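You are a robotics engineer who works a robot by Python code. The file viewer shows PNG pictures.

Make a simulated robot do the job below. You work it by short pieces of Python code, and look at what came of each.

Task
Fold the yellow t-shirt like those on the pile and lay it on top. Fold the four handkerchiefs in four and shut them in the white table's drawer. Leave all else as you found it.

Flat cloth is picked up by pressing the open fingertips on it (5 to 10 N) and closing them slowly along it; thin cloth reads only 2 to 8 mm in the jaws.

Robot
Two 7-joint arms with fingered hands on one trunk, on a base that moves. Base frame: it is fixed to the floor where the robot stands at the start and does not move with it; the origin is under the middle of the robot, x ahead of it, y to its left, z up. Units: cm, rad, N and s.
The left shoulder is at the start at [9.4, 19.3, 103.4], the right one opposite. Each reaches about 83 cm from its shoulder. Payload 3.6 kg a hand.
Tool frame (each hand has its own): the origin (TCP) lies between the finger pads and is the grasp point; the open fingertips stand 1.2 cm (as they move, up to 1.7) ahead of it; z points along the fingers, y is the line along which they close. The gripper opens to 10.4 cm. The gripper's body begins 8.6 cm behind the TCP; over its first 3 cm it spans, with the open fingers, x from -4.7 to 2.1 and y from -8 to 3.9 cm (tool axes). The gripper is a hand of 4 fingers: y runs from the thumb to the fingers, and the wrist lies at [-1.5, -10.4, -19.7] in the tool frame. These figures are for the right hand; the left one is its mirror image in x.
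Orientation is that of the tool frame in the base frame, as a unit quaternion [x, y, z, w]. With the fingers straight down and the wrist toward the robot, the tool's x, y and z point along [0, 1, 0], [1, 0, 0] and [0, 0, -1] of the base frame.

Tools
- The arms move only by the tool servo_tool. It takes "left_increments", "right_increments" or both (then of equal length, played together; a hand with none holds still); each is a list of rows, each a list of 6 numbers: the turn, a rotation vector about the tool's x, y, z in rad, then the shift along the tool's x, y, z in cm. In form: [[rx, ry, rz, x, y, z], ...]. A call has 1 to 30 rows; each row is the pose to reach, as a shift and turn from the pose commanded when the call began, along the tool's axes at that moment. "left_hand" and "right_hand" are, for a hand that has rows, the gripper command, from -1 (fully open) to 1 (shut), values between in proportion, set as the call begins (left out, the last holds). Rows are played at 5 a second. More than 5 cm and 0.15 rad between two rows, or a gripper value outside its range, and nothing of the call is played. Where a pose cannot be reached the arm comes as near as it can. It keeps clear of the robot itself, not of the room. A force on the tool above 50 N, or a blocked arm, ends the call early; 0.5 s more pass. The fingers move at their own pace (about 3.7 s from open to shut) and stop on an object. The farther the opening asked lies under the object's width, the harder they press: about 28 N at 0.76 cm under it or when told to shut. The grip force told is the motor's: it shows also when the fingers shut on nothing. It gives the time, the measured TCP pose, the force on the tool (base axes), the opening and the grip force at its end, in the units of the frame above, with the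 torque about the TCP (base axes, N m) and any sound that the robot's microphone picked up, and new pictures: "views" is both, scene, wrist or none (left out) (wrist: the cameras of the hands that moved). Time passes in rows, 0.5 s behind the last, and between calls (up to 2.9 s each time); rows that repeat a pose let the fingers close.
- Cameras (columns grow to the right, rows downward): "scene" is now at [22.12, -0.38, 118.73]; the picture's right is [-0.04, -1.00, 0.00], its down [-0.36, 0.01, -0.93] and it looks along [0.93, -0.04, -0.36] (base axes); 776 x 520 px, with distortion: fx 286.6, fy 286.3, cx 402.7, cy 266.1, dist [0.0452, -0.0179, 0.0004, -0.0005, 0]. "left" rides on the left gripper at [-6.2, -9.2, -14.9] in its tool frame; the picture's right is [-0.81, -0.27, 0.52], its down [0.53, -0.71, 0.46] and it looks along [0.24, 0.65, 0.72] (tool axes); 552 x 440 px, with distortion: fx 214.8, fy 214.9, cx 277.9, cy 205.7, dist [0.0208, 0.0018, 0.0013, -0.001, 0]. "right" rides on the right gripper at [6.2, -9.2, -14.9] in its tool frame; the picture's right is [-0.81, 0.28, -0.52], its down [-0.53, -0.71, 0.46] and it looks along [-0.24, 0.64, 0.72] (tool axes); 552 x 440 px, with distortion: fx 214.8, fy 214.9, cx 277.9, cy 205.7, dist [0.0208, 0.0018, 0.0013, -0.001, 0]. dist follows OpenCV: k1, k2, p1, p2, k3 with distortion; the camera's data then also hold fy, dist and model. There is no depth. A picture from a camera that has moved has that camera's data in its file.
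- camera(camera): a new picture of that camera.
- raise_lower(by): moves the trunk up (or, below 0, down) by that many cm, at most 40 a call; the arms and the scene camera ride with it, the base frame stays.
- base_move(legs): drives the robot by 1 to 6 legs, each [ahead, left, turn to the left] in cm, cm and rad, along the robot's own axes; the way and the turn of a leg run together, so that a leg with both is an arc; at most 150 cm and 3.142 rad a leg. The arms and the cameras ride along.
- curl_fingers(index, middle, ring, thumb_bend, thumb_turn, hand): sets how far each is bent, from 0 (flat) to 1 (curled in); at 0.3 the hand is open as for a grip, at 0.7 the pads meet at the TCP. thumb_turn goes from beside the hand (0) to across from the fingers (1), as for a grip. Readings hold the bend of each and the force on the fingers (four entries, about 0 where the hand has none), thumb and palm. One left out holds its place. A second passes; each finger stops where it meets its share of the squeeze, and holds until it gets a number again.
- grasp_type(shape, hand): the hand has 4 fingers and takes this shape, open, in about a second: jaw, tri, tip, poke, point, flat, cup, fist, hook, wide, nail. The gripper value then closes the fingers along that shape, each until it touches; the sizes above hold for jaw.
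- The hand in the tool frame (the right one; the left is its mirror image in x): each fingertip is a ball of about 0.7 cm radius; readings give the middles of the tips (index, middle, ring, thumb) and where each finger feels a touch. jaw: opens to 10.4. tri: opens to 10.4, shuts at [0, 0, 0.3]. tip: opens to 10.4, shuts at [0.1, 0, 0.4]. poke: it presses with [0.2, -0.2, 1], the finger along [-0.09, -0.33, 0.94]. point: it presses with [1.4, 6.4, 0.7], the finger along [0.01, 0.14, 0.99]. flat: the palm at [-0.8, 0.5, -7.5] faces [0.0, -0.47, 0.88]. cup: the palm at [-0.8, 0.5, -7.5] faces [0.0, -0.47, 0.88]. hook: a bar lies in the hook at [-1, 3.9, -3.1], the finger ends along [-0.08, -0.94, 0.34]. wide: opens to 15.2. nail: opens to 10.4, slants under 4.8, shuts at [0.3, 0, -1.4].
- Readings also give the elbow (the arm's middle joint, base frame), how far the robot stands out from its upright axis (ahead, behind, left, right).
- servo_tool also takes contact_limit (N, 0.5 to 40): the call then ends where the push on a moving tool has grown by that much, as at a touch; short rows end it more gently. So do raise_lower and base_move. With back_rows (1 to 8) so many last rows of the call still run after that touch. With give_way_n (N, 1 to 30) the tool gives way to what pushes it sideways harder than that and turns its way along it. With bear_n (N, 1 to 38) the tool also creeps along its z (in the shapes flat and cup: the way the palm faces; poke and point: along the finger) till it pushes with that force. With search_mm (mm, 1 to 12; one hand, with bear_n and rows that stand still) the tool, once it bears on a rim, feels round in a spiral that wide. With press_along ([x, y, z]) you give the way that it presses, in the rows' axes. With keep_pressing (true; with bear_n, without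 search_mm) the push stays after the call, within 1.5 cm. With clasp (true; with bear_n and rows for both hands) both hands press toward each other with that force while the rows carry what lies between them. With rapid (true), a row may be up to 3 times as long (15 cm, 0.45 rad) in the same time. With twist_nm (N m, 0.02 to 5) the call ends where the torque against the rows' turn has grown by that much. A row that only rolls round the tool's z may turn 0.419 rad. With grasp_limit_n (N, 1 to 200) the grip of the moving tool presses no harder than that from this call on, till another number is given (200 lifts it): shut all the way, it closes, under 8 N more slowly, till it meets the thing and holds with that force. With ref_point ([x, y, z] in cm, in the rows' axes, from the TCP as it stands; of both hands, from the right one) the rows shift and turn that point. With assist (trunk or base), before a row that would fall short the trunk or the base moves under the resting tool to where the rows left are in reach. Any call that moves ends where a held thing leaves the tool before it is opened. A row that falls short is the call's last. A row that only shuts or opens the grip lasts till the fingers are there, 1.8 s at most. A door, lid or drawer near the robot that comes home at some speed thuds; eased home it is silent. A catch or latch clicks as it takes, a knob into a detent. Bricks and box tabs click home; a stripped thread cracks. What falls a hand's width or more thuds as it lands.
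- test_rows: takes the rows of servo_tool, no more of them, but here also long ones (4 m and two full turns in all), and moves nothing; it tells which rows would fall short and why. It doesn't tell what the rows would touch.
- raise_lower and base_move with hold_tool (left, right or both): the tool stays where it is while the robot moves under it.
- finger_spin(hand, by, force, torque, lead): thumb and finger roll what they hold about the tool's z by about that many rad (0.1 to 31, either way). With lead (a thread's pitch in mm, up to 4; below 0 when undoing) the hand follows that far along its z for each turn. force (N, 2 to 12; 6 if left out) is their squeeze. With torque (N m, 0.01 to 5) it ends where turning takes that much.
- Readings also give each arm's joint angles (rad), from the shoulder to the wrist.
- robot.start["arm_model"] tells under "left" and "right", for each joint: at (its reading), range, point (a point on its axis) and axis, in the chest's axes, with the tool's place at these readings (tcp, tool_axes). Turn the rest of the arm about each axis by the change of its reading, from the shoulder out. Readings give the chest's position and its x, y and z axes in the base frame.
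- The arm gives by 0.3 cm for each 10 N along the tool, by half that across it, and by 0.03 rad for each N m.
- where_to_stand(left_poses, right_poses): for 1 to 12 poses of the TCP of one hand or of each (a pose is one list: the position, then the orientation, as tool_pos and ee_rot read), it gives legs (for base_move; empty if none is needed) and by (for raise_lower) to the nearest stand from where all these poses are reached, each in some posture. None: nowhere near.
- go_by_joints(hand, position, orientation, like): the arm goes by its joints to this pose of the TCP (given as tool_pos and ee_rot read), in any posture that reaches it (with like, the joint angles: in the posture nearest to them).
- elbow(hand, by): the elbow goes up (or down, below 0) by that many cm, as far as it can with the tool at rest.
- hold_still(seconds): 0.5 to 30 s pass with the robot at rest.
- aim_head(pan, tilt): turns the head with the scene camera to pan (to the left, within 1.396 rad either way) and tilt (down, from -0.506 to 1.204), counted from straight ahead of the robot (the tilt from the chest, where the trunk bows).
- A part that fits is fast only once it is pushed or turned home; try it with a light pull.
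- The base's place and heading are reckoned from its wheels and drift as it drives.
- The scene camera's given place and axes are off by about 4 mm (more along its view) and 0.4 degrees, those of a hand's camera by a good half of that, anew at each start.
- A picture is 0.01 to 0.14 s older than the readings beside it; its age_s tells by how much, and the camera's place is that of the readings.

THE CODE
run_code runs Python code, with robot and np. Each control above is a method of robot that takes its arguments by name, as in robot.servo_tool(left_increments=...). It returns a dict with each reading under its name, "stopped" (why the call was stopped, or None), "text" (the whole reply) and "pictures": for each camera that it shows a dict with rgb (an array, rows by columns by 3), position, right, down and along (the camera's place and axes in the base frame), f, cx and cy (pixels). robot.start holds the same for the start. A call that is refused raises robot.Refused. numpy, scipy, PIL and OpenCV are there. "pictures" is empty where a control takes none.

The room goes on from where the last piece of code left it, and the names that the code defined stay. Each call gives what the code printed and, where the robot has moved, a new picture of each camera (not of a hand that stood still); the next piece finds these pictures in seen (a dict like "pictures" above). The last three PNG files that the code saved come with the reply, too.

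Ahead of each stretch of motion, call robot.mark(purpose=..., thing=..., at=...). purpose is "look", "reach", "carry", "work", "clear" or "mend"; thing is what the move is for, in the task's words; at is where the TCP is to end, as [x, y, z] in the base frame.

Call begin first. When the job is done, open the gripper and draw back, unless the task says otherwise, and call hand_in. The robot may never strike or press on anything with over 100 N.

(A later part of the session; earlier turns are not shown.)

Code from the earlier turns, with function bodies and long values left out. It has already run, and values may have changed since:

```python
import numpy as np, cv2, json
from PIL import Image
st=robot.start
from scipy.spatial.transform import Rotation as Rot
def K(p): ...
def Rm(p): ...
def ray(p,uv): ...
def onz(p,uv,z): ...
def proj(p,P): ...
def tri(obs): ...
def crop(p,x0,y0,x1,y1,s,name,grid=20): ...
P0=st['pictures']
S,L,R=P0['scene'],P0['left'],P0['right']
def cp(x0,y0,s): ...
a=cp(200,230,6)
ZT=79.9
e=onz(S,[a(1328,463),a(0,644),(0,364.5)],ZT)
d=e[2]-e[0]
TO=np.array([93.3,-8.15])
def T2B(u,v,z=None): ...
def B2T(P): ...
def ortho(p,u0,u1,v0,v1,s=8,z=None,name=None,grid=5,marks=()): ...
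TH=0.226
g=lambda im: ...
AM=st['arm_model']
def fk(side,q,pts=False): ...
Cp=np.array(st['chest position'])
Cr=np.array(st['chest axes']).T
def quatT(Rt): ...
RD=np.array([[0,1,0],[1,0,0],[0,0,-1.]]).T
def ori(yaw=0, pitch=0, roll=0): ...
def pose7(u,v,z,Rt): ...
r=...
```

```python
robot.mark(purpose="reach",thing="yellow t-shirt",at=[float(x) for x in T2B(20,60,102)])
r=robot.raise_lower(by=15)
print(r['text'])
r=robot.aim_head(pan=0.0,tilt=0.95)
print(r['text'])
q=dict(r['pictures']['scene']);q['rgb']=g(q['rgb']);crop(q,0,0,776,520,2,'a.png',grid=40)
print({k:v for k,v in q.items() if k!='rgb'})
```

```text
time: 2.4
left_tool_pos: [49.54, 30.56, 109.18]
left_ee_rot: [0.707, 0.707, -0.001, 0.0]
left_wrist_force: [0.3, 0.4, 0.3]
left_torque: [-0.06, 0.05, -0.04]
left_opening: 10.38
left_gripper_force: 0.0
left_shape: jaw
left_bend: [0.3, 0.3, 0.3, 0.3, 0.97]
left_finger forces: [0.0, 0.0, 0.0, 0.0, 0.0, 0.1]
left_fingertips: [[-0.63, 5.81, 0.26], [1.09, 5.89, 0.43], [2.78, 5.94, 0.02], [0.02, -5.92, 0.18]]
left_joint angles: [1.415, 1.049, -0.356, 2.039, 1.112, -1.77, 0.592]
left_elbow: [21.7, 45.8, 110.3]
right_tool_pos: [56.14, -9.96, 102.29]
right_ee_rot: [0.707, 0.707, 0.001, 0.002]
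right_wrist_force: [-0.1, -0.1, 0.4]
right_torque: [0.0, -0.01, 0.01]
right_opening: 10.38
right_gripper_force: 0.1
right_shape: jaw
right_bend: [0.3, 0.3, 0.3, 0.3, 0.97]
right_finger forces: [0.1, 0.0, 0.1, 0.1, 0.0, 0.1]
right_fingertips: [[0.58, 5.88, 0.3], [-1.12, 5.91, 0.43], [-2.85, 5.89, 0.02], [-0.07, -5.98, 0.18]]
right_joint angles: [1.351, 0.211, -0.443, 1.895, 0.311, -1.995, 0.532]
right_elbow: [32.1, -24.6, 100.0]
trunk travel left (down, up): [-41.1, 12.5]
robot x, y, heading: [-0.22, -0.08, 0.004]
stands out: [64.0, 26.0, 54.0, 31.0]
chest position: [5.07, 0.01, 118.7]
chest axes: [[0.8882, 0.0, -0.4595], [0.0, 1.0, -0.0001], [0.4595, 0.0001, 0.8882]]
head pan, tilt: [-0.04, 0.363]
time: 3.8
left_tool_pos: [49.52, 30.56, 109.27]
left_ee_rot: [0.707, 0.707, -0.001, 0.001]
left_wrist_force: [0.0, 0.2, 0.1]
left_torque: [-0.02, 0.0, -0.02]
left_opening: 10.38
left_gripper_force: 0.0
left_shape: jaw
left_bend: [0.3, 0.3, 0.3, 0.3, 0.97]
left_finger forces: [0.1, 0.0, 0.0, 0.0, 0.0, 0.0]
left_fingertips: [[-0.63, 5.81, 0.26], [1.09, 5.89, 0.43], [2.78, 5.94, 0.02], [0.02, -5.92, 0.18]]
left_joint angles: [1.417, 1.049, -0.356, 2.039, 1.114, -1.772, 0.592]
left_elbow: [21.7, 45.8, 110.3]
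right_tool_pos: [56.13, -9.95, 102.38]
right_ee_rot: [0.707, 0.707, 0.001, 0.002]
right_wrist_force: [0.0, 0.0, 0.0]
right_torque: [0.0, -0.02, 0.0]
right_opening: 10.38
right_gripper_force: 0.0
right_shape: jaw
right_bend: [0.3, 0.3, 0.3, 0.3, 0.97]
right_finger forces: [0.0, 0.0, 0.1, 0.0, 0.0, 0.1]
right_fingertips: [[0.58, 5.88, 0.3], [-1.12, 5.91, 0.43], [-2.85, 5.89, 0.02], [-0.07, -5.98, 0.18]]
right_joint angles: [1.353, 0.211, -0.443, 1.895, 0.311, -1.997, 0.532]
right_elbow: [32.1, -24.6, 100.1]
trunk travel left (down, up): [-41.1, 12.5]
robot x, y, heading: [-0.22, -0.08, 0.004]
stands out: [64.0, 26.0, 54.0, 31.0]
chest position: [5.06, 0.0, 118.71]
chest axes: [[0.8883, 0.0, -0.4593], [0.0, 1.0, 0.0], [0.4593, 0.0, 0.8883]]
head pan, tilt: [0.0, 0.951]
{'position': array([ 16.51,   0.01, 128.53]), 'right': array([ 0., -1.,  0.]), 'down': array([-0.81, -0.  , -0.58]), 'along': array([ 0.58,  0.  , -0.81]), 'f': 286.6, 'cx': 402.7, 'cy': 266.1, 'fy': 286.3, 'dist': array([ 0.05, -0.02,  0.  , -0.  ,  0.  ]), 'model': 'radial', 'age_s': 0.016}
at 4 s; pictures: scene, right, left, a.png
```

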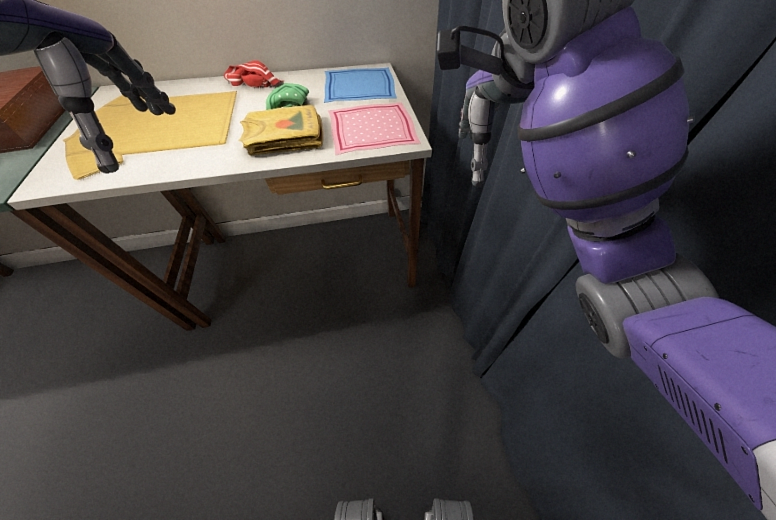

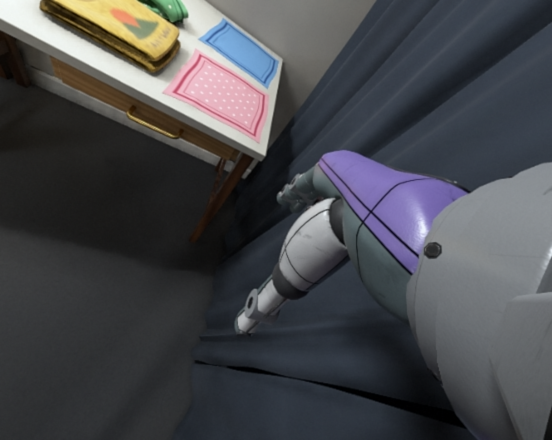

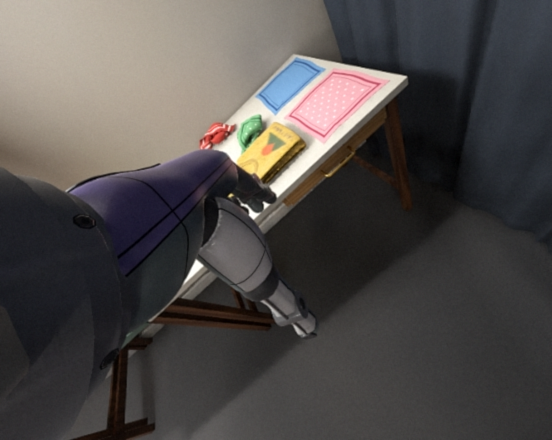

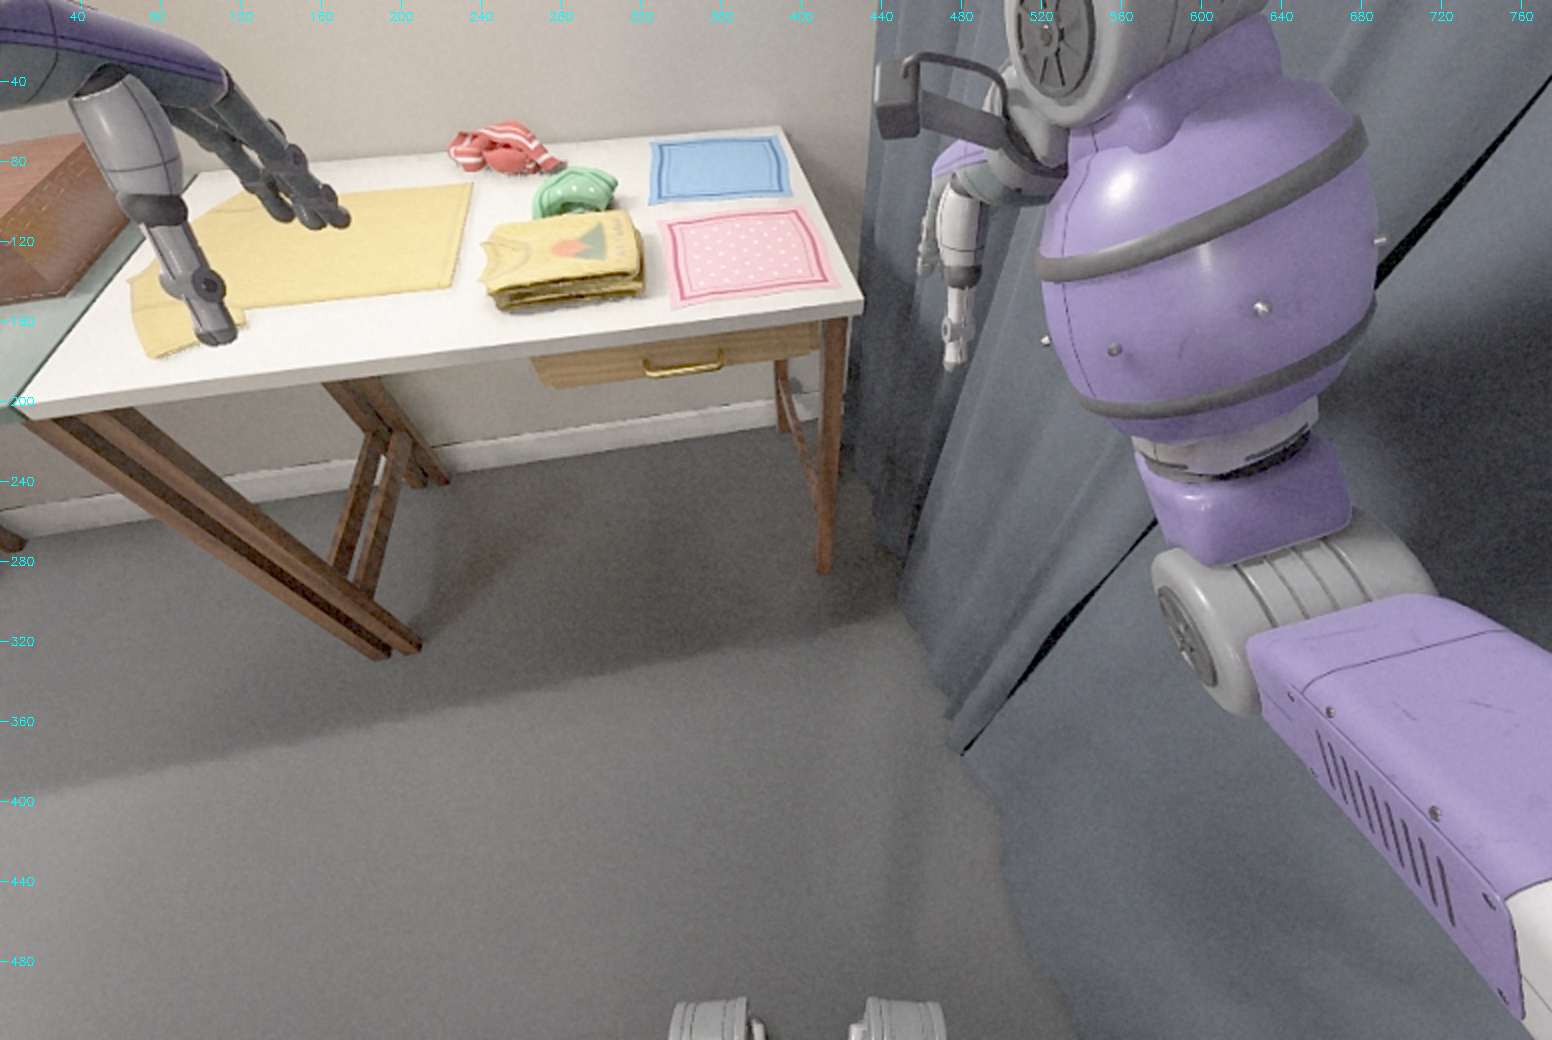

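```python
S1=seen['scene']
ortho(S1,-10,70,-10,115,12,name='a.png')
from scipy.optimize import least_squares
def chest_for(base_u,base_v,yaw=0,cpos=(5.06,0,118.7),bow=0.477):
    # chest pose in table axes
    Rz=Rot.from_rotvec([0,0,yaw]).as_matrix()
    return np.array([base_u,base_v,0])+Rz@np.array(cpos), Rz@Rot.from_rotvec([0,bow,0]).as_matrix()
def ik(side,pos,Ro,chest,q0=None,tries=6):
    Cp,Cr=chest;m=AM[side];lo,hi=np.array(m['range']).T;lo=lo+.03;hi=hi-.03
    pc=Cr.T@(np.array(pos)-Cp);Rc=Cr.T@Ro
    qn=np.array([1.2,0.6,-0.4,1.6,0.6,-1.4,0.5]) if q0 is None else np.clip(q0,lo+1e-3,hi-1e-3)
    best=None;rng=np.random.default_rng(0)
    for k in range(tries):
        qs=qn if k==0 else np.clip(qn+rng.normal(0,.7,7),lo+1e-3,hi-1e-3)
        def f(q):
            p,R_=fk(side,q);return np.r_[p-pc,20*Rot.from_matrix(R_@Rc.T).as_rotvec(),0.05*(q-qn)]
        s=least_squares(f,qs,bounds=(lo,hi),max_nfev=60)
        e=np.linalg.norm(s.fun[:6])
        if best is None or e<best[0]-.02: best=(e,s.x)
        if e<.05:break
    e,q=best;el=Cr@fk(side,q,True)[2][3]+Cp
    return round(float(e),2),q,el
ch=chest_for(-15,75)
for side,pos,o in [('left',(56,90,81),ori()),('left',(56,90,81),ori(-1.0)),('left',(23,90,83),ori(0,.6)),('left',(7,90,81),ori()),('left',(7,90,81),ori(-1.2)),('left',(40,90,83),ori(0,-.5)),('right',(47,60,81),ori()),('right',(16,60,81),ori()),('right',(16,60,81),ori(1.2)),('right',(32,60,83),ori(0,-.5))]:
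    print(side,pos,*ik(side,pos,o,ch))
```

```text
left (56, 90, 81) 0.0 [ 1.39  0.22 -0.63  0.91  0.38 -1.04  0.38] [ 17.67  99.29 100.78]
left (56, 90, 81) 1.48 [ 1.69  0.14 -0.62  0.19  1.26 -1.03 -1.25] [ 21.81  96.82 109.  ]
left (23, 90, 83) 0.0 [ 0.06  0.7  -0.59  2.41 -0.83 -0.94  1.22] [-16.07 113.06  94.  ]
left (7, 90, 81) 6.53 [-0.15  0.72 -0.79  2.48 -0.8  -1.24  1.17] [-21.16 113.27  96.53]
left (7, 90, 81) 2.11 [ 1.08  1.46 -1.5   2.48  0.87 -0.47 -0.1 ] [ -4.4  124.94 112.66]
left (40, 90, 83) 0.0 [ 1.28  0.36 -0.62  1.37  0.63 -1.75  0.49] [ 14.85 103.62  98.69]
right (47, 60, 81) 0.0 [ 1.12  0.4  -0.62  1.5   0.34 -1.27  0.56] [11.37 45.17 95.67]
right (16, 60, 81) 2.85 [ 1.01  1.   -1.37  2.48  0.1  -1.49  1.45] [  2.09  30.96 101.55]
right (16, 60, 81) 0.0 [ 0.58  1.19 -0.66  2.36  1.1  -0.87 -0.3 ] [ -4.49  27.49 104.71]
right (32, 60, 83) 0.0 [ 1.1   0.51 -0.63  1.78  0.7  -1.85  0.68] [10.19 42.11 96.34]
at 4 s; pictures: a.png
```

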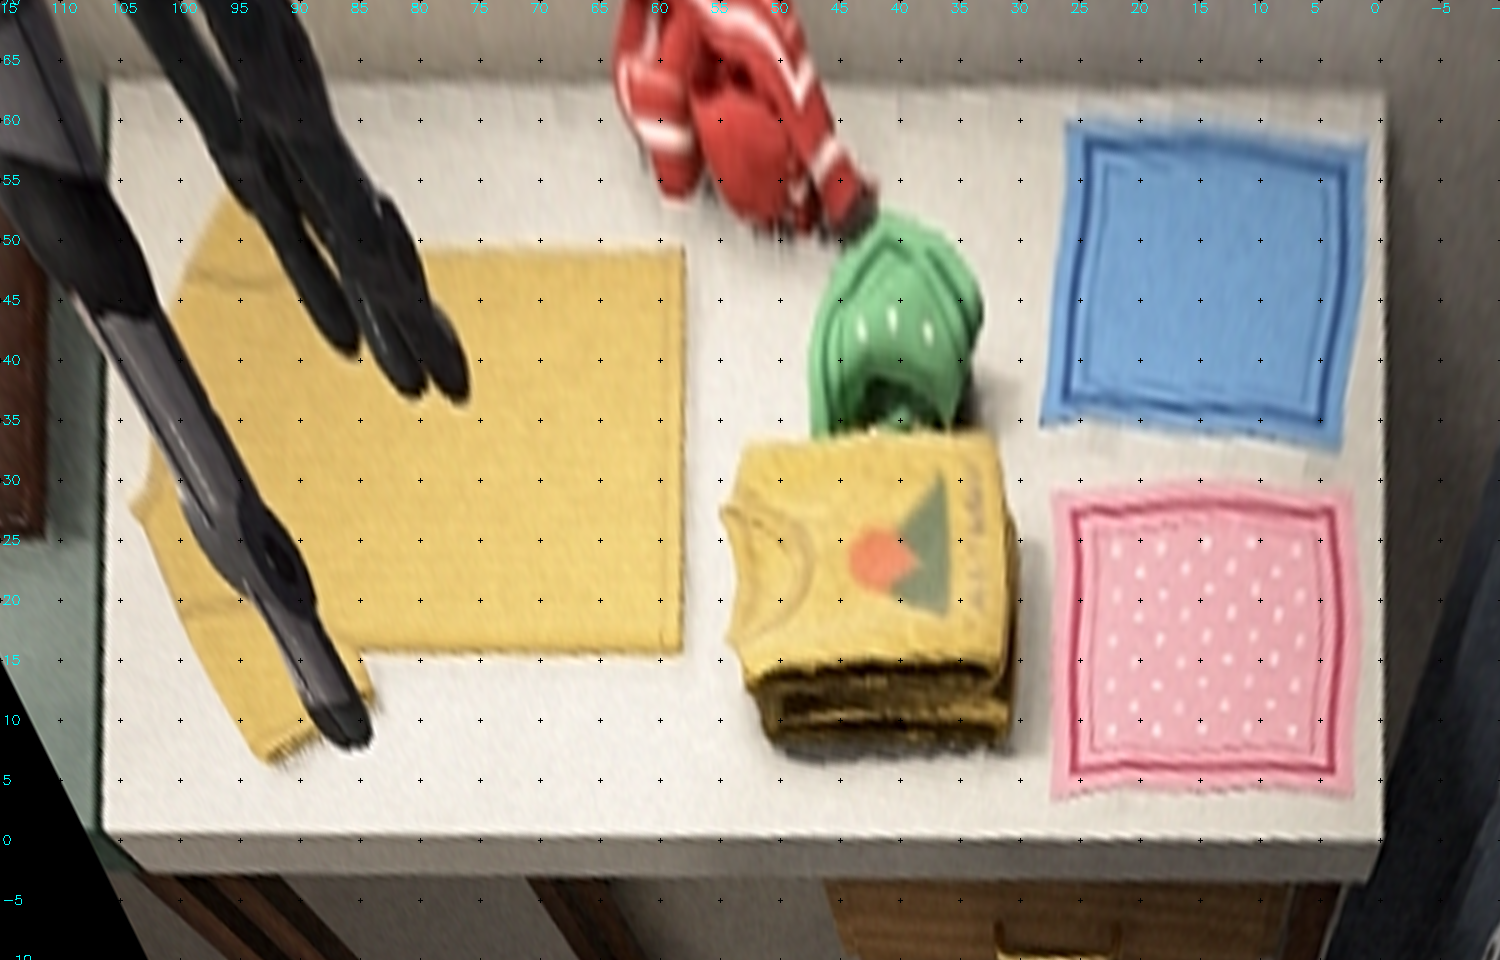

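```python
L1=seen['left']
print(B2T(onz(L1,[(155,432),(150,340),(80,438),(270,322)],0)),B2T(onz(L,[(130,433),(132,342),(80,438)],0)),B2T(onz(S1,[(12,272),(205,323)],0)))
q=dict(L1);q['rgb']=g(q['rgb']);crop(q,0,240,330,440,4,'a.png',grid=20)
print(T2B(-32,76))
```

```text
[[  3.25 205.64   0.  ]
 [ 60.27 207.85   0.  ]
 [ 36.81 281.91   0.  ]
 [  6.63 106.38  -0.  ]] [[  6.51 206.35   0.  ]
 [ 58.09 207.08   0.  ]
 [ 26.97 253.77   0.  ]] [[ 59.19 207.2    0.  ]
 [  5.12 103.51   0.  ]]
[45.08 58.75 79.9 ]
at 4 s; pictures: a.png
```

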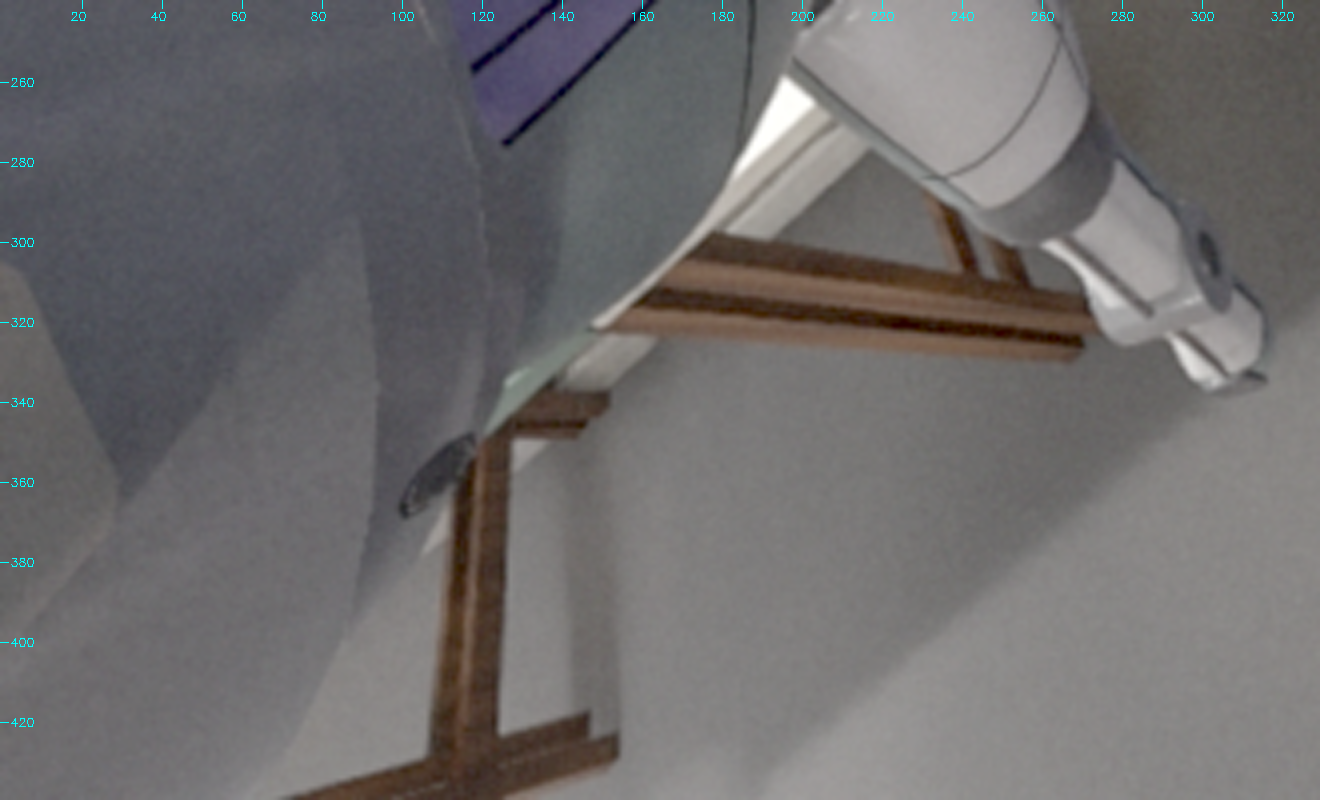

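```python
LAST=dict(r)
def upd(r):
    global LAST
    LAST=r;return r
def drive_to(u,v,yaw=0,**kw):
    x,y,h=LAST['robot x, y, heading'];t=T2B(u,v)[:2];d=t-np.array([x,y])
    d=np.array([[np.cos(h),np.sin(h)],[-np.sin(h),np.cos(h)]])@d
    th=TH+yaw-h
    if abs(th)>1e-4:
        V=np.array([[np.sin(th),-(1-np.cos(th))],[1-np.cos(th),np.sin(th)]])/th;d=np.linalg.solve(V,d)
    r=upd(robot.base_move(legs=[[float(d[0]),float(d[1]),float(th)]],**kw))
    x,y,h=r['robot x, y, heading'];print('base',B2T([x,y,0])[:2],round(h-TH,3),r['stopped'])
    return r
robot.mark(purpose="reach",thing="yellow t-shirt",at=[float(x) for x in T2B(24,66,102)])
r=drive_to(-32,76)
print(r['text'])
S2=r['pictures']['scene']
ortho(S2,-10,70,-10,115,12,name='a.png');
```

```text
base [-32.1   74.81] -0.008 None
time: 8.8
left_tool_pos: [86.83, 98.38, 109.25]
left_ee_rot: [0.625, 0.78, -0.001, 0.001]
left_wrist_force: [0.0, 0.3, -0.2]
left_torque: [-0.04, -0.01, -0.02]
left_opening: 10.38
left_gripper_force: 0.0
left_shape: jaw
left_bend: [0.3, 0.3, 0.3, 0.3, 0.97]
left_finger forces: [0.0, 0.0, 0.0, 0.0, 0.0, 0.1]
left_fingertips: [[-0.63, 5.81, 0.26], [1.09, 5.89, 0.43], [2.78, 5.94, 0.02], [0.02, -5.92, 0.18]]
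left_joint angles: [1.417, 1.049, -0.356, 2.039, 1.114, -1.772, 0.592]
left_elbow: [56.4, 107.1, 110.3]
right_tool_pos: [102.16, 60.3, 102.4]
right_ee_rot: [0.625, 0.781, 0.0, 0.002]
right_wrist_force: [0.1, 0.1, 0.4]
right_torque: [-0.02, 0.02, -0.01]
right_opening: 10.38
right_gripper_force: 0.0
right_shape: jaw
right_bend: [0.3, 0.3, 0.3, 0.3, 0.97]
right_finger forces: [0.0, 0.0, 0.1, 0.0, 0.0, 0.1]
right_fingertips: [[0.58, 5.88, 0.3], [-1.12, 5.91, 0.43], [-2.85, 5.89, 0.02], [-0.07, -5.98, 0.18]]
right_joint angles: [1.353, 0.211, -0.443, 1.895, 0.311, -1.997, 0.532]
right_elbow: [82.0, 40.7, 100.1]
trunk travel left (down, up): [-41.1, 12.5]
robot x, y, heading: [45.25, 57.56, 0.218]
stands out: [64.0, 26.0, 54.0, 31.0]
chest position: [50.15, 58.82, 118.71]
chest axes: [[0.8667, 0.1944, -0.4594], [-0.2193, 0.9757, -0.0008], [0.4481, 0.1015, 0.8882]]
head pan, tilt: [0.0, 0.951]
at 9 s; pictures: scene, right, left, a.png
```

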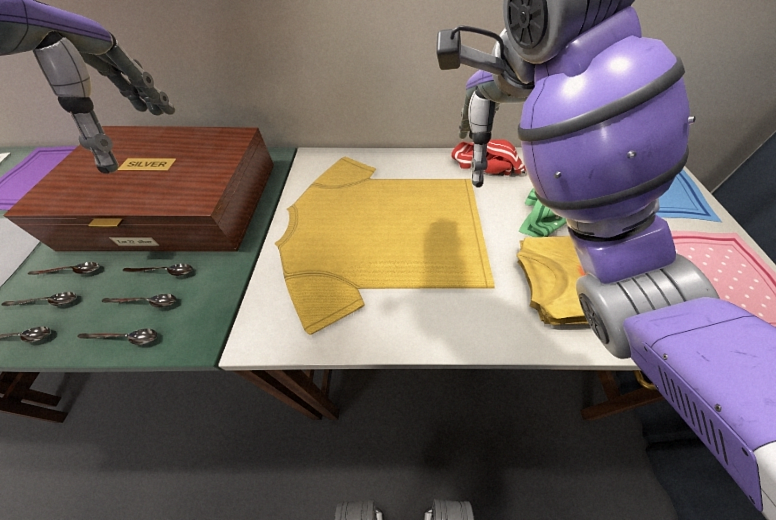

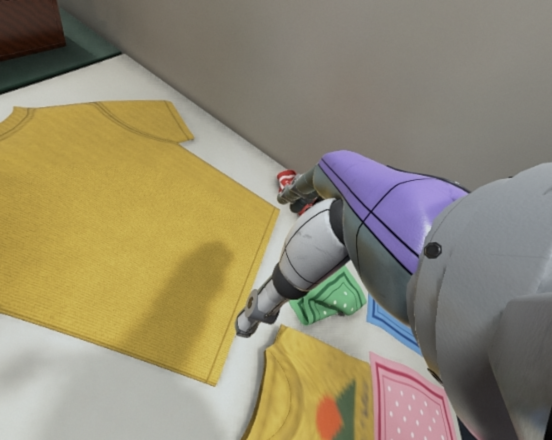

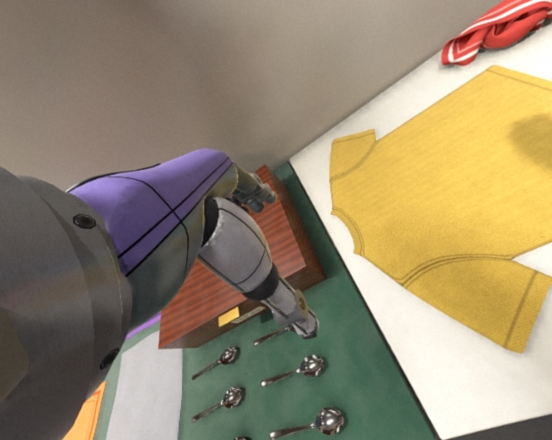

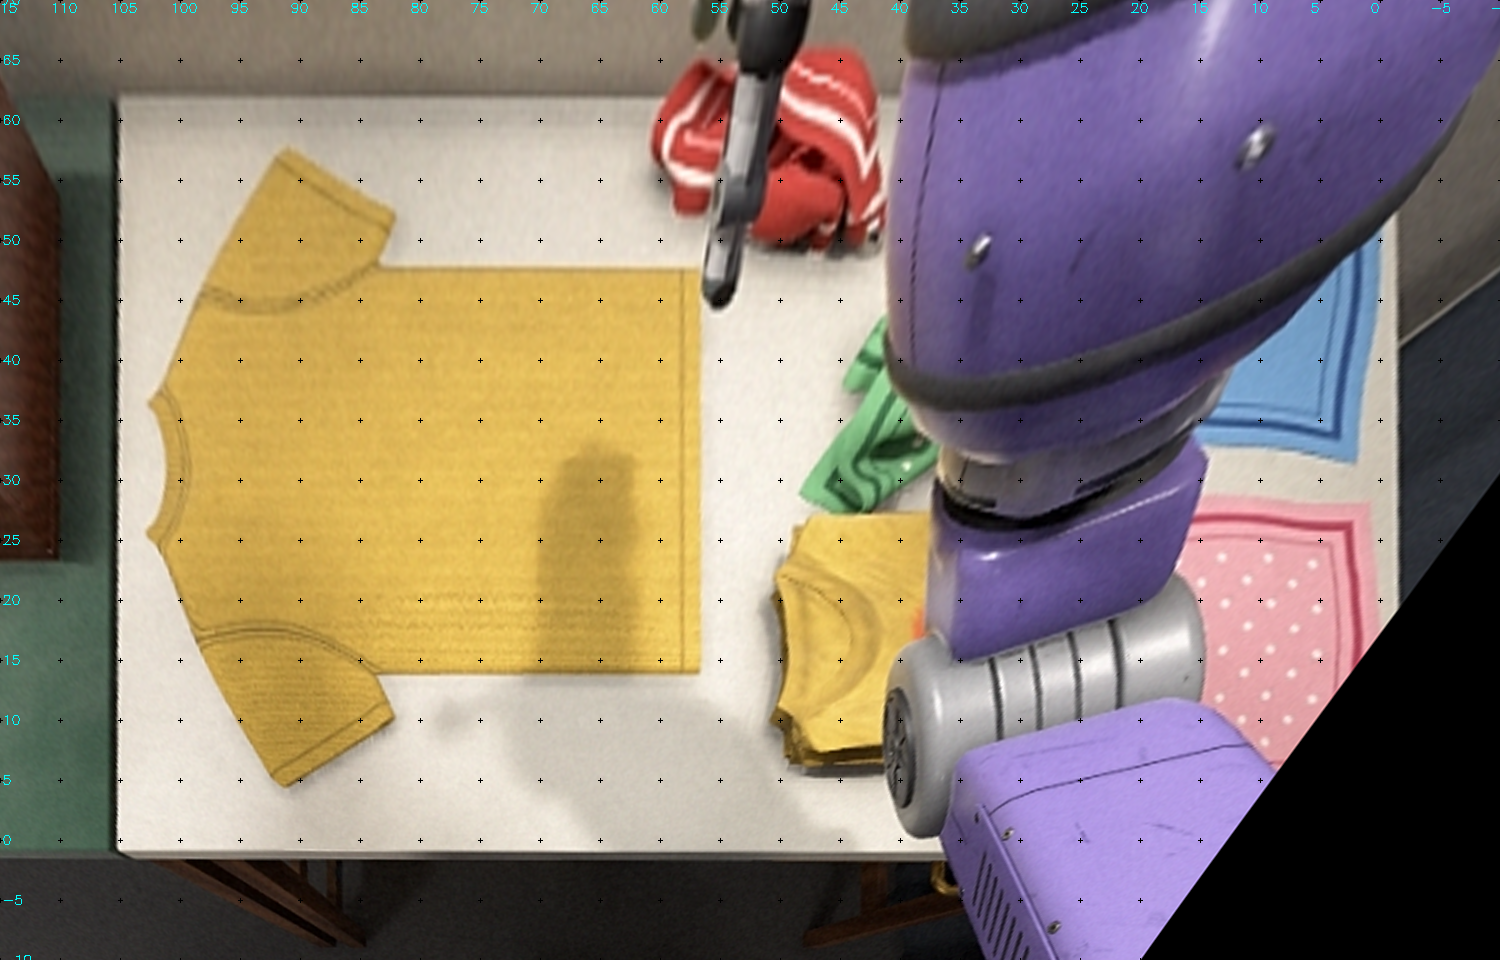

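```python
L2,R2=seen['left'],seen['right']
ortho(L2,-5,65,50,110,12,name='a.png');ortho(R2,-5,65,15,110,12,name='b.png')
crop(S1,230,80,340,170,10,'c.png',grid=10)
```

```text
at 9 s; pictures: a.png, b.png, c.png
```

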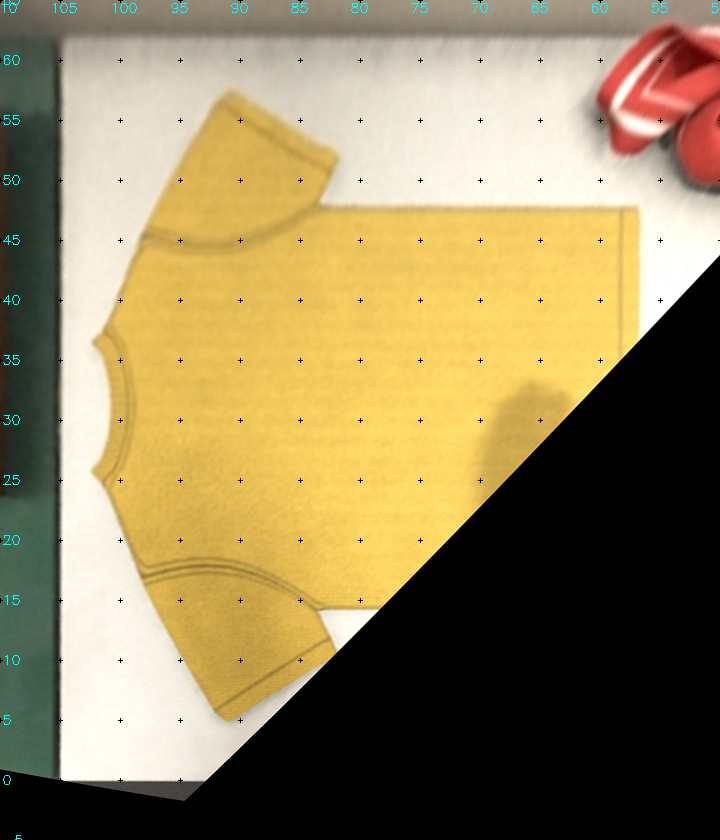

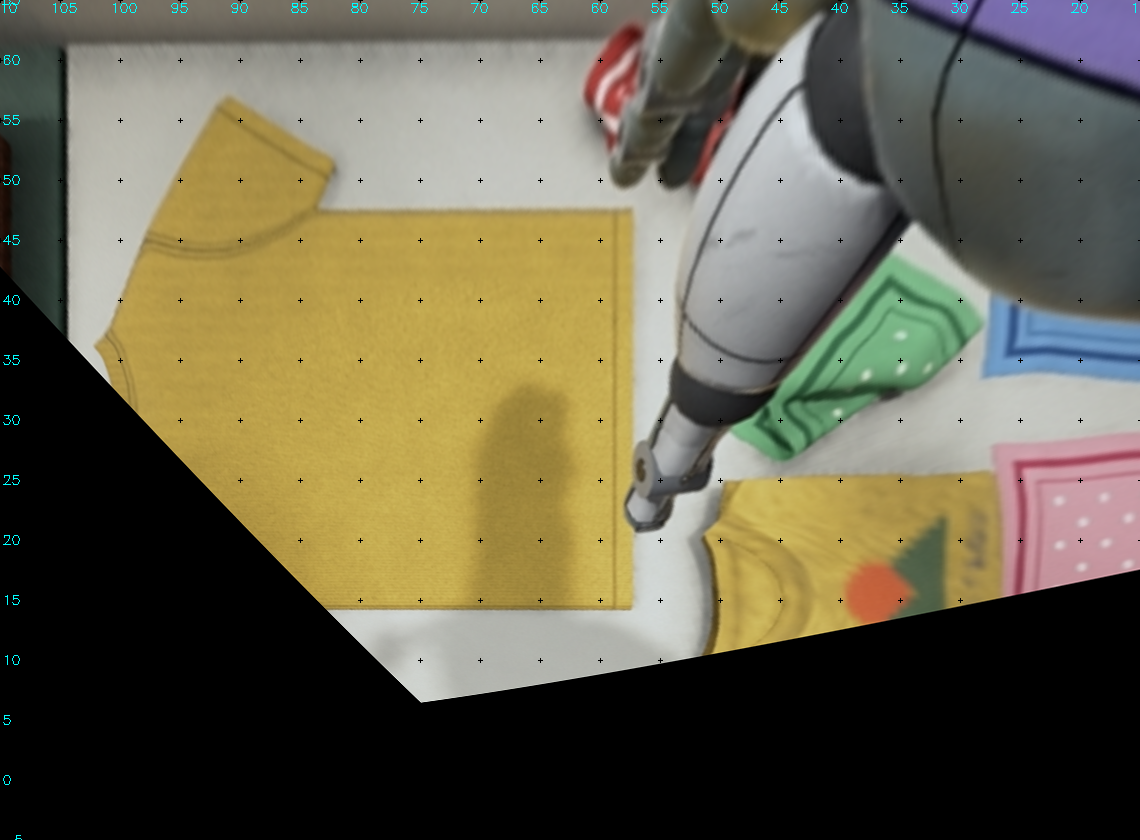

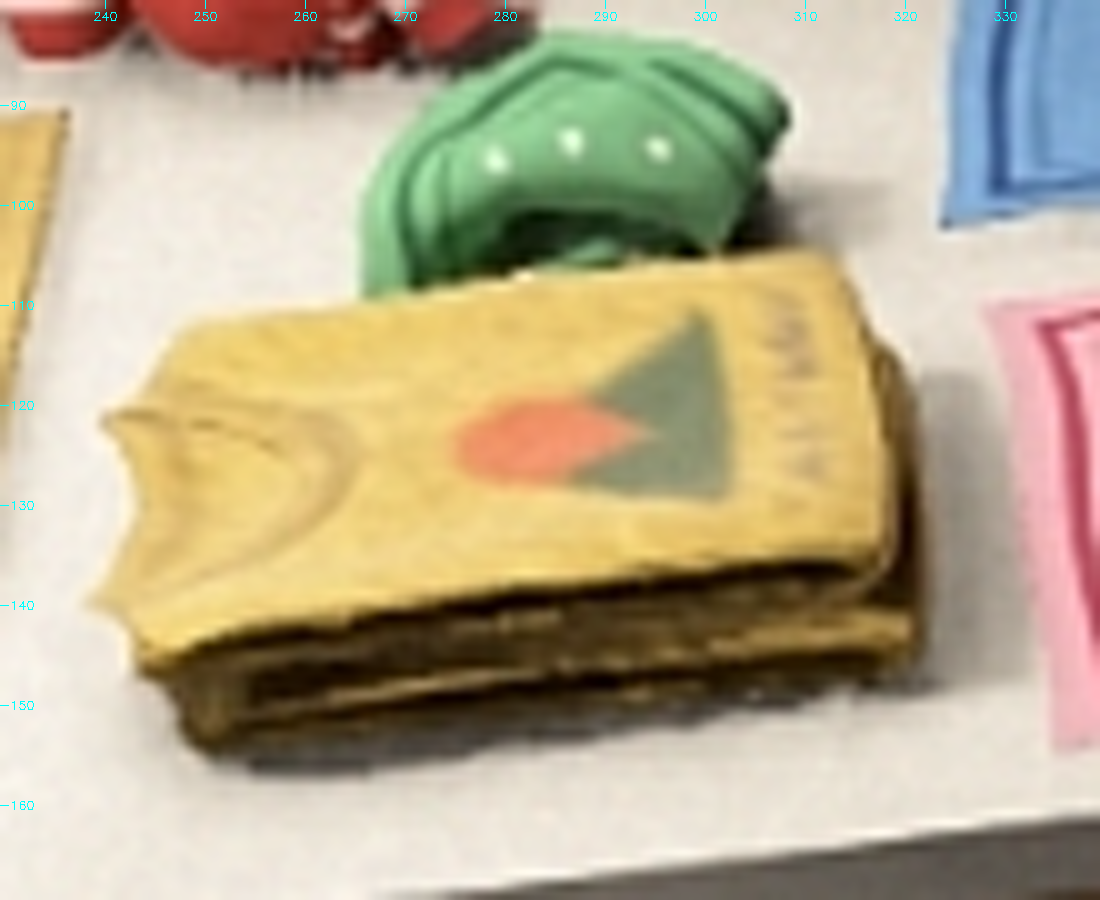

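```python
ims=[]
for p in (S1,S2,R2,P0['left']):
    ortho(p,0,32,24,56,15,z=84.2,name='t.png');ims.append(np.array(Image.open('t.png')))
Image.fromarray(np.vstack([np.hstack(ims[:2]),np.hstack(ims[2:])])).save('a.png')
crop(S2,490,150,640,345,6,'b.png',grid=10)
import os;os.remove('t.png')
```

```text
at 9 s; pictures: a.png, b.png
```

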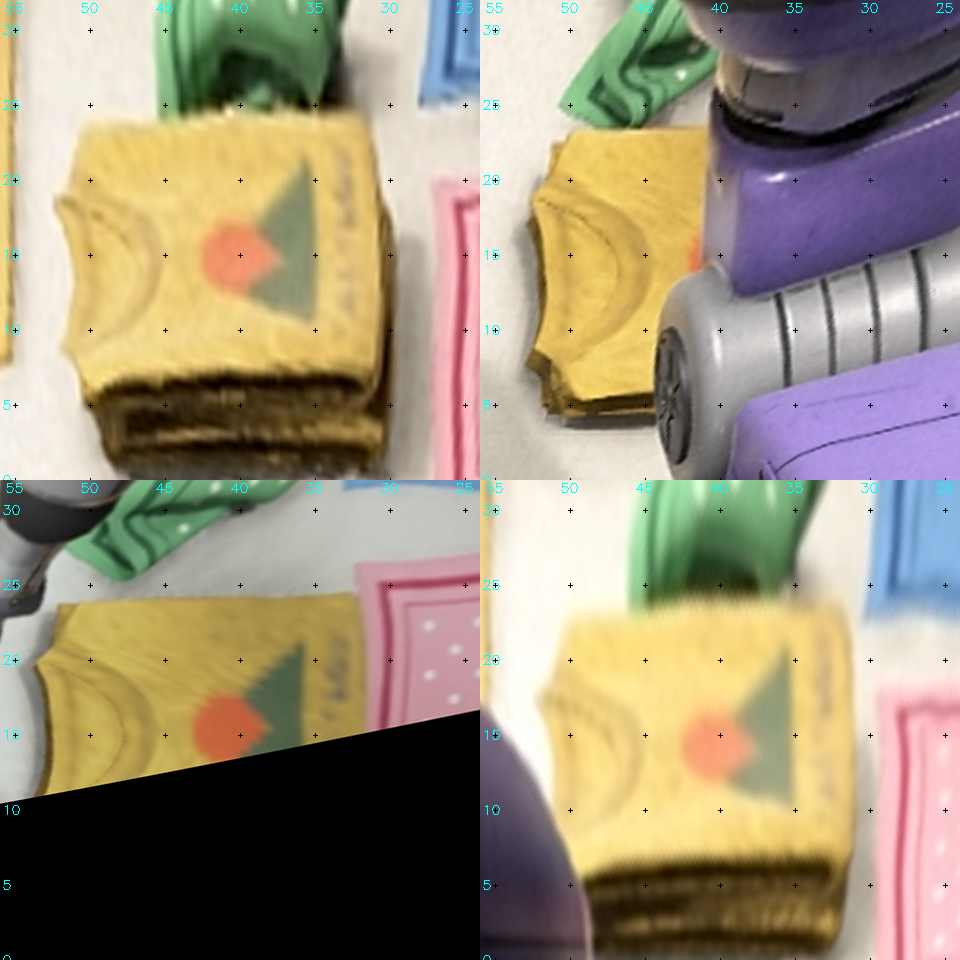

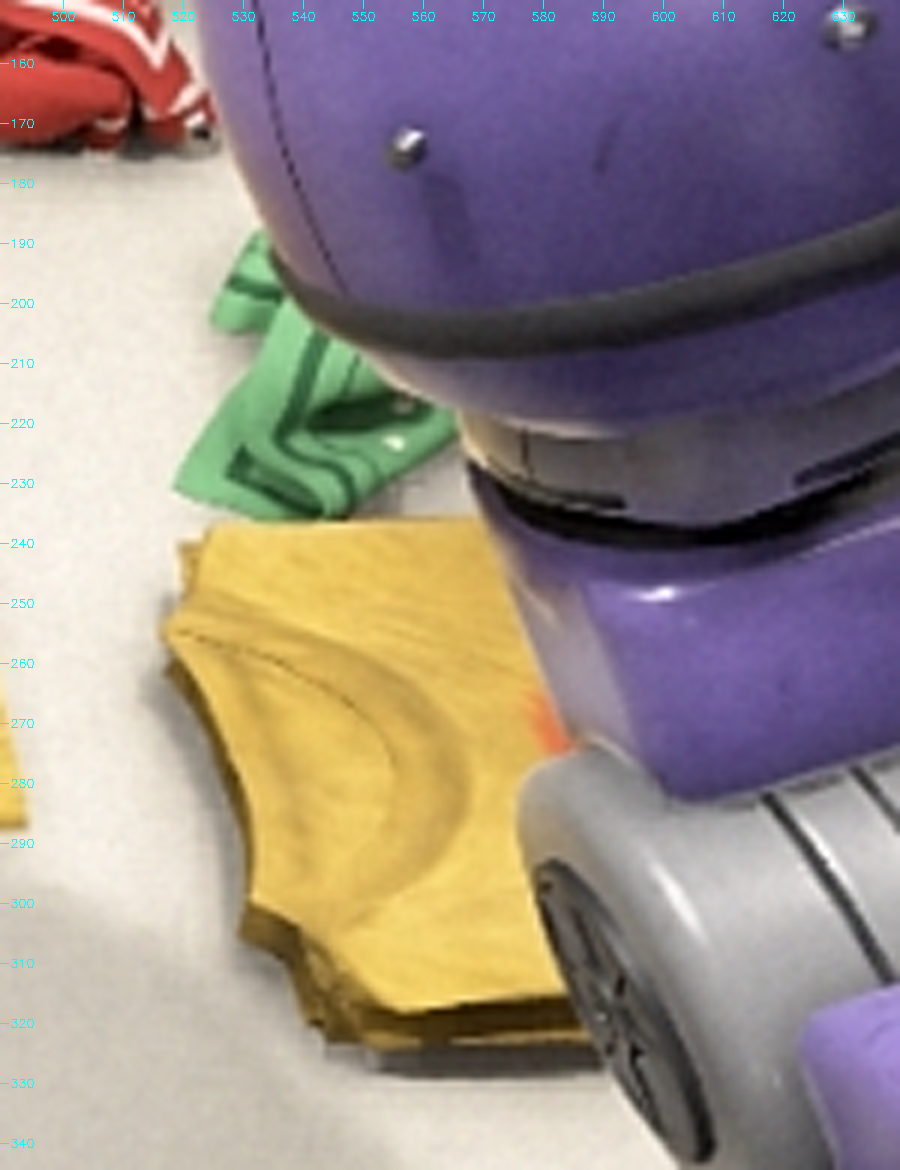

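```python
from scipy.interpolate import PchipInterpolator
from scipy.spatial.transform import RotationSpline,Slerp
def RzT(): return Rot.from_rotvec([0,0,TH]).as_matrix()
def cur(side):
    return B2T(LAST[side+'_tool_pos']), RzT().T@Rot.from_quat(LAST[side+'_ee_rot']).as_matrix()
def incs(side,poses,ref=None):
    p0,R0=cur(side) if ref is None else ref
    return [[float(x) for x in np.r_[Rot.from_matrix(R0.T@R_).as_rotvec(),R0.T@(np.array(p)-p0)]] for p,R_ in poses]
def dense(start,wps,N=400):
    P=np.array([start[0]]+[np.array(w[0],float) for w in wps]);Rs=[start[1]]
    for w in wps: Rs.append(Rs[-1] if w[1] is None else w[1])
    Rs=Rot.from_matrix(np.array(Rs))
    ang=(Rs[:-1].inv()*Rs[1:]).magnitude();dl=np.maximum(np.hypot(np.linalg.norm(np.diff(P,axis=0),axis=1),ang*15),1e-3)
    s=np.r_[0,np.cumsum(dl)];s/=s[-1]
    return PchipInterpolator(s,P),Slerp(s,Rs)
def ease(n,k=0.25):
    t=(np.arange(1,n+1))/n;tt=np.linspace(0,1,501);v=np.clip(np.minimum(tt,1-tt)/k,0,1)*.75+.25
    c=np.r_[0,np.cumsum((v[1:]+v[:-1])/2)];return np.clip(np.interp(t,tt,c/c[-1]),0,1)
def plan(wl=None,wr=None,step=3.5,astep=0.12,nmin=2):
    F={s:dense(cur(s),w) for s,w in(('left',wl),('right',wr)) if w}
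    for n in range(nmin,200):
        t=np.r_[0,ease(n)];ok=True;out={}
        for s,(fp,fr) in F.items():
            P=fp(t);Q=fr(t)
            if np.linalg.norm(np.diff(P,axis=0),axis=1).max()>step or (Q[:-1].inv()*Q[1:]).magnitude().max()>astep: ok=False;break
            out[s]=list(zip(P[1:],Q[1:].as_matrix()))
        if ok: return out
def brief(r):
    print('t',r['time'],'stopped:',r['stopped'],('sound: '+str(r.get('sound'))) if r.get('sound') else '')
    for s in('left','right'):
        p,R_=cur(s);y=R_[:,1];z=R_[:,2]
        print(' ',s[0],p,'yaw %.2f z'%np.arctan2(y[1],y[0]),z,'F',r[s+'_wrist_force'],'open',r[s+'_opening'],'grip',r[s+'_gripper_force'],'ff',r[s+'_finger forces'],'elb',B2T(r[s+'_elbow']).round(0))
    known=('time','left_','right_','trunk travel','robot x','stands out','chest','head pan')
    for l in r['text'].split('\n'):
        if not l.startswith(known): print('  >',l)
def play(PL,gl=None,gr=None,quiet=False,**kw):
    n=len(next(iter(PL.values())));i=0;ref={s:None for s in PL}
    chunks=int(np.ceil(n/30));sz=int(np.ceil(n/chunks))
    while i<n:
        a={s+'_increments':incs(s,PL[s][i:i+sz],ref[s]) for s in PL}
        if i==0:
            if gl is not None:a['left_hand']=float(gl)
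            if gr is not None:a['right_hand']=float(gr)
        r=upd(robot.servo_tool(**a,**kw));i+=sz
        if r['stopped']:break
    if not quiet or r['stopped']:brief(r)
    return r
def test(PL):
    n=len(next(iter(PL.values())));idx=np.unique(np.linspace(0,n-1,min(n,30)).round().astype(int))
    r=robot.test_rows(**{s+'_increments':incs(s,[PL[s][i] for i in idx]) for s in PL});print('TEST',n,'rows:',r['text']);return r
def G(op): return 1-op/5.2
def mark(purpose,thing,p): robot.mark(purpose=purpose,thing=thing,at=[round(float(x),1) for x in T2B(p[0],p[1],p[2])])
def dirv(yaw): return np.array([np.cos(yaw),np.sin(yaw),0])
OP=3.6
yl,yr=-0.23,0.785
pl=np.array([5.0,91.0,84])+dirv(yl)*(1.2+OP/2+.7);pr=np.array([14.3,57.1,84])+dirv(yr)*(1.2+OP/2+.7)
print(pl,pr)
PL=plan([(pl+[1,2,6],ori(yl)),(pl,None)],[(pr+[1,1,7],ori(yr*.9)),(pr,ori(yr))]);test(PL)
PL2=plan([(pl,ori(yl)),(pl-[0,0,3],None),((22,90,92),ori(yl,-.1)),((35,90,83),ori(yl,-.35))],[(pr,ori(yr)),(pr-[0,0,3],None),((22,60,86),ori(yr,-.1)),((27,60,83),ori(yr,-.35))]);test(PL2)
```

```text
[ 8.6  90.16 84.  ] [16.92 59.72 84.  ]
TEST 12 rows: every row is in reach
left fingertips at the last pose, as now bent (base frame): [[87.3, 81.0, 83.7], [87.4, 82.7, 83.6], [87.5, 84.2, 84.0], [75.6, 81.6, 83.8]]
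right fingertips at the last pose, as now bent (base frame): [[99.0, 59.0, 83.7], [100.5, 58.2, 83.6], [101.9, 57.3, 84.0], [93.3, 48.8, 83.8]]
TEST 33 rows: every row is in reach
left fingertips at the last pose, as now bent (base frame): [[112.6, 86.6, 80.9], [112.7, 88.3, 80.6], [112.9, 90.0, 80.8], [101.6, 87.4, 84.8]]
right fingertips at the last pose, as now bent (base frame): [[108.5, 61.5, 81.5], [109.8, 60.6, 80.9], [111.4, 59.7, 80.9], [103.3, 51.4, 84.2]]
at 9 s; pictures: scene
```

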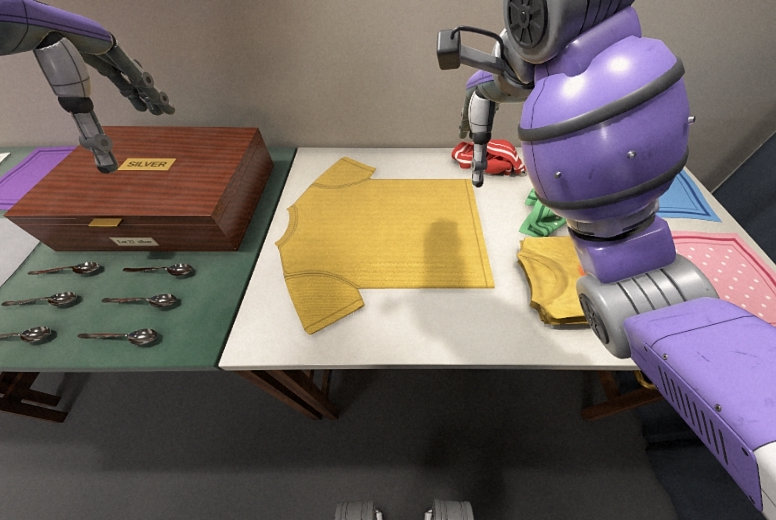

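```python
mark("reach","yellow t-shirt",pr)
r=play(PL,G(OP),G(OP))
print(r['left_fingertips'],r['right_fingertips'])
def tips(side):
    p,R_=cur(side);return p+np.array(LAST[side+'_fingertips'])@R_.T
print(tips('left'),tips('right'))
```

```text
t 12.2 stopped: None 
  l [ 8.68 90.1  84.  ] yaw -0.23 z [ 0. -0. -1.] F [-0.1, 0.0, 0.0] open 3.57 grip 0.1 ff [0.0, 0.0, 0.1, 0.0, 0.1, 0.0] elb [-17. 117.  98.]
  r [16.95 59.6  84.02] yaw 0.78 z [ 0.  0. -1.] F [-0.1, 0.0, 0.1] open 3.63 grip 0.1 ff [0.1, 0.1, 0.1, 0.0, 0.0, 0.1] elb [-14.  41.  92.]
  > left joints allow a turn about the tool's z of: [4.189, -0.698]
  > right joints allow a turn about the tool's z of: [2.269, -3.142]
[[-0.63, 2.57, 0.43], [1.11, 2.44, 0.42], [2.68, 2.57, -0.01], [0.06, -2.58, 0.35]] [[0.71, 2.51, 0.36], [-1.07, 2.47, 0.28], [-2.67, 2.54, -0.02], [0.04, -2.62, 0.26]]
[[11.04 88.9  83.58]
 [11.31 90.63 83.59]
 [11.79 92.13 84.02]
 [ 6.18 90.74 83.64]] [[18.22 61.87 83.67]
 [19.45 60.58 83.75]
 [20.63 59.5  84.05]
 [15.06 57.78 83.75]]
at 12 s; pictures: scene, right, left
```

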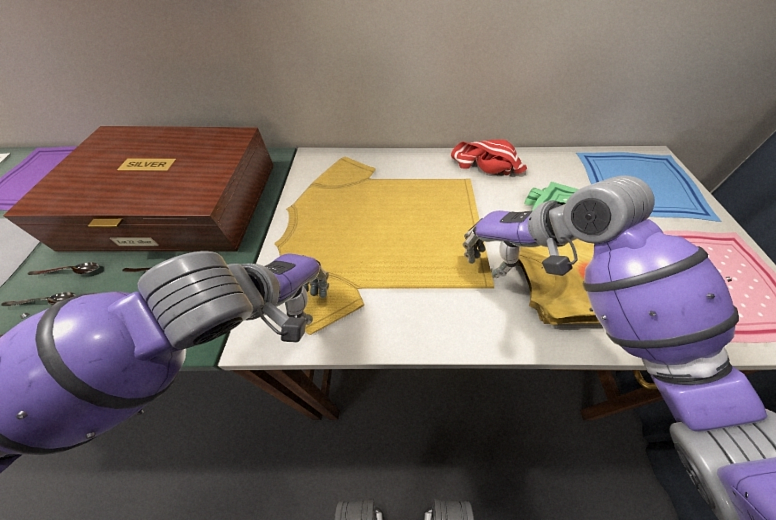

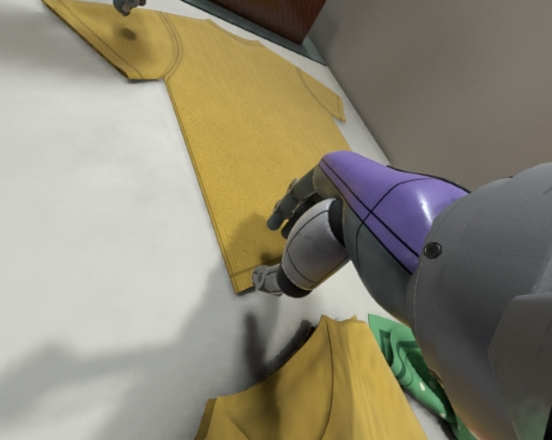

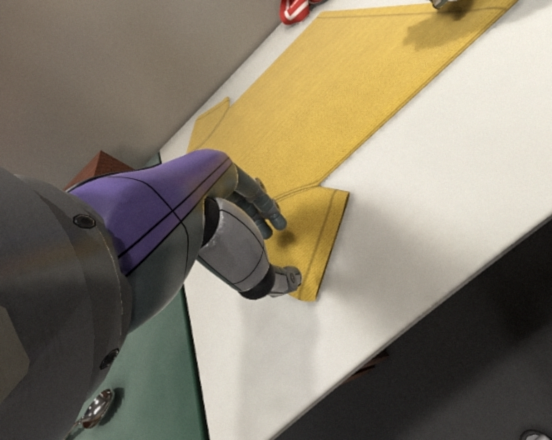

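```python
def multi(specs,name,cols=2):
    ims=[]
    for a_,k in specs:
        ortho(*a_,name='/tmp/t.png',**k);ims.append(np.array(Image.open('/tmp/t.png')))
    H=max(i.shape[0] for i in ims);W=max(i.shape[1] for i in ims)
    ims=[np.pad(i,((0,H-i.shape[0]+4),(0,W-i.shape[1]+4),(0,0))) for i in ims]
    while len(ims)%cols: ims.append(ims[0]*0)
    Image.fromarray(np.vstack([np.hstack(ims[i:i+cols]) for i in range(0,len(ims),cols)])).save(name)
multi([((seen['left'],0,22,78,100,25),dict(marks=tips('left'),z=80.1)),((seen['right'],6,28,48,70,25),dict(marks=tips('right'),z=80.1))],'a.png')
```

```text
at 12 s; pictures: t.png, a.png
```

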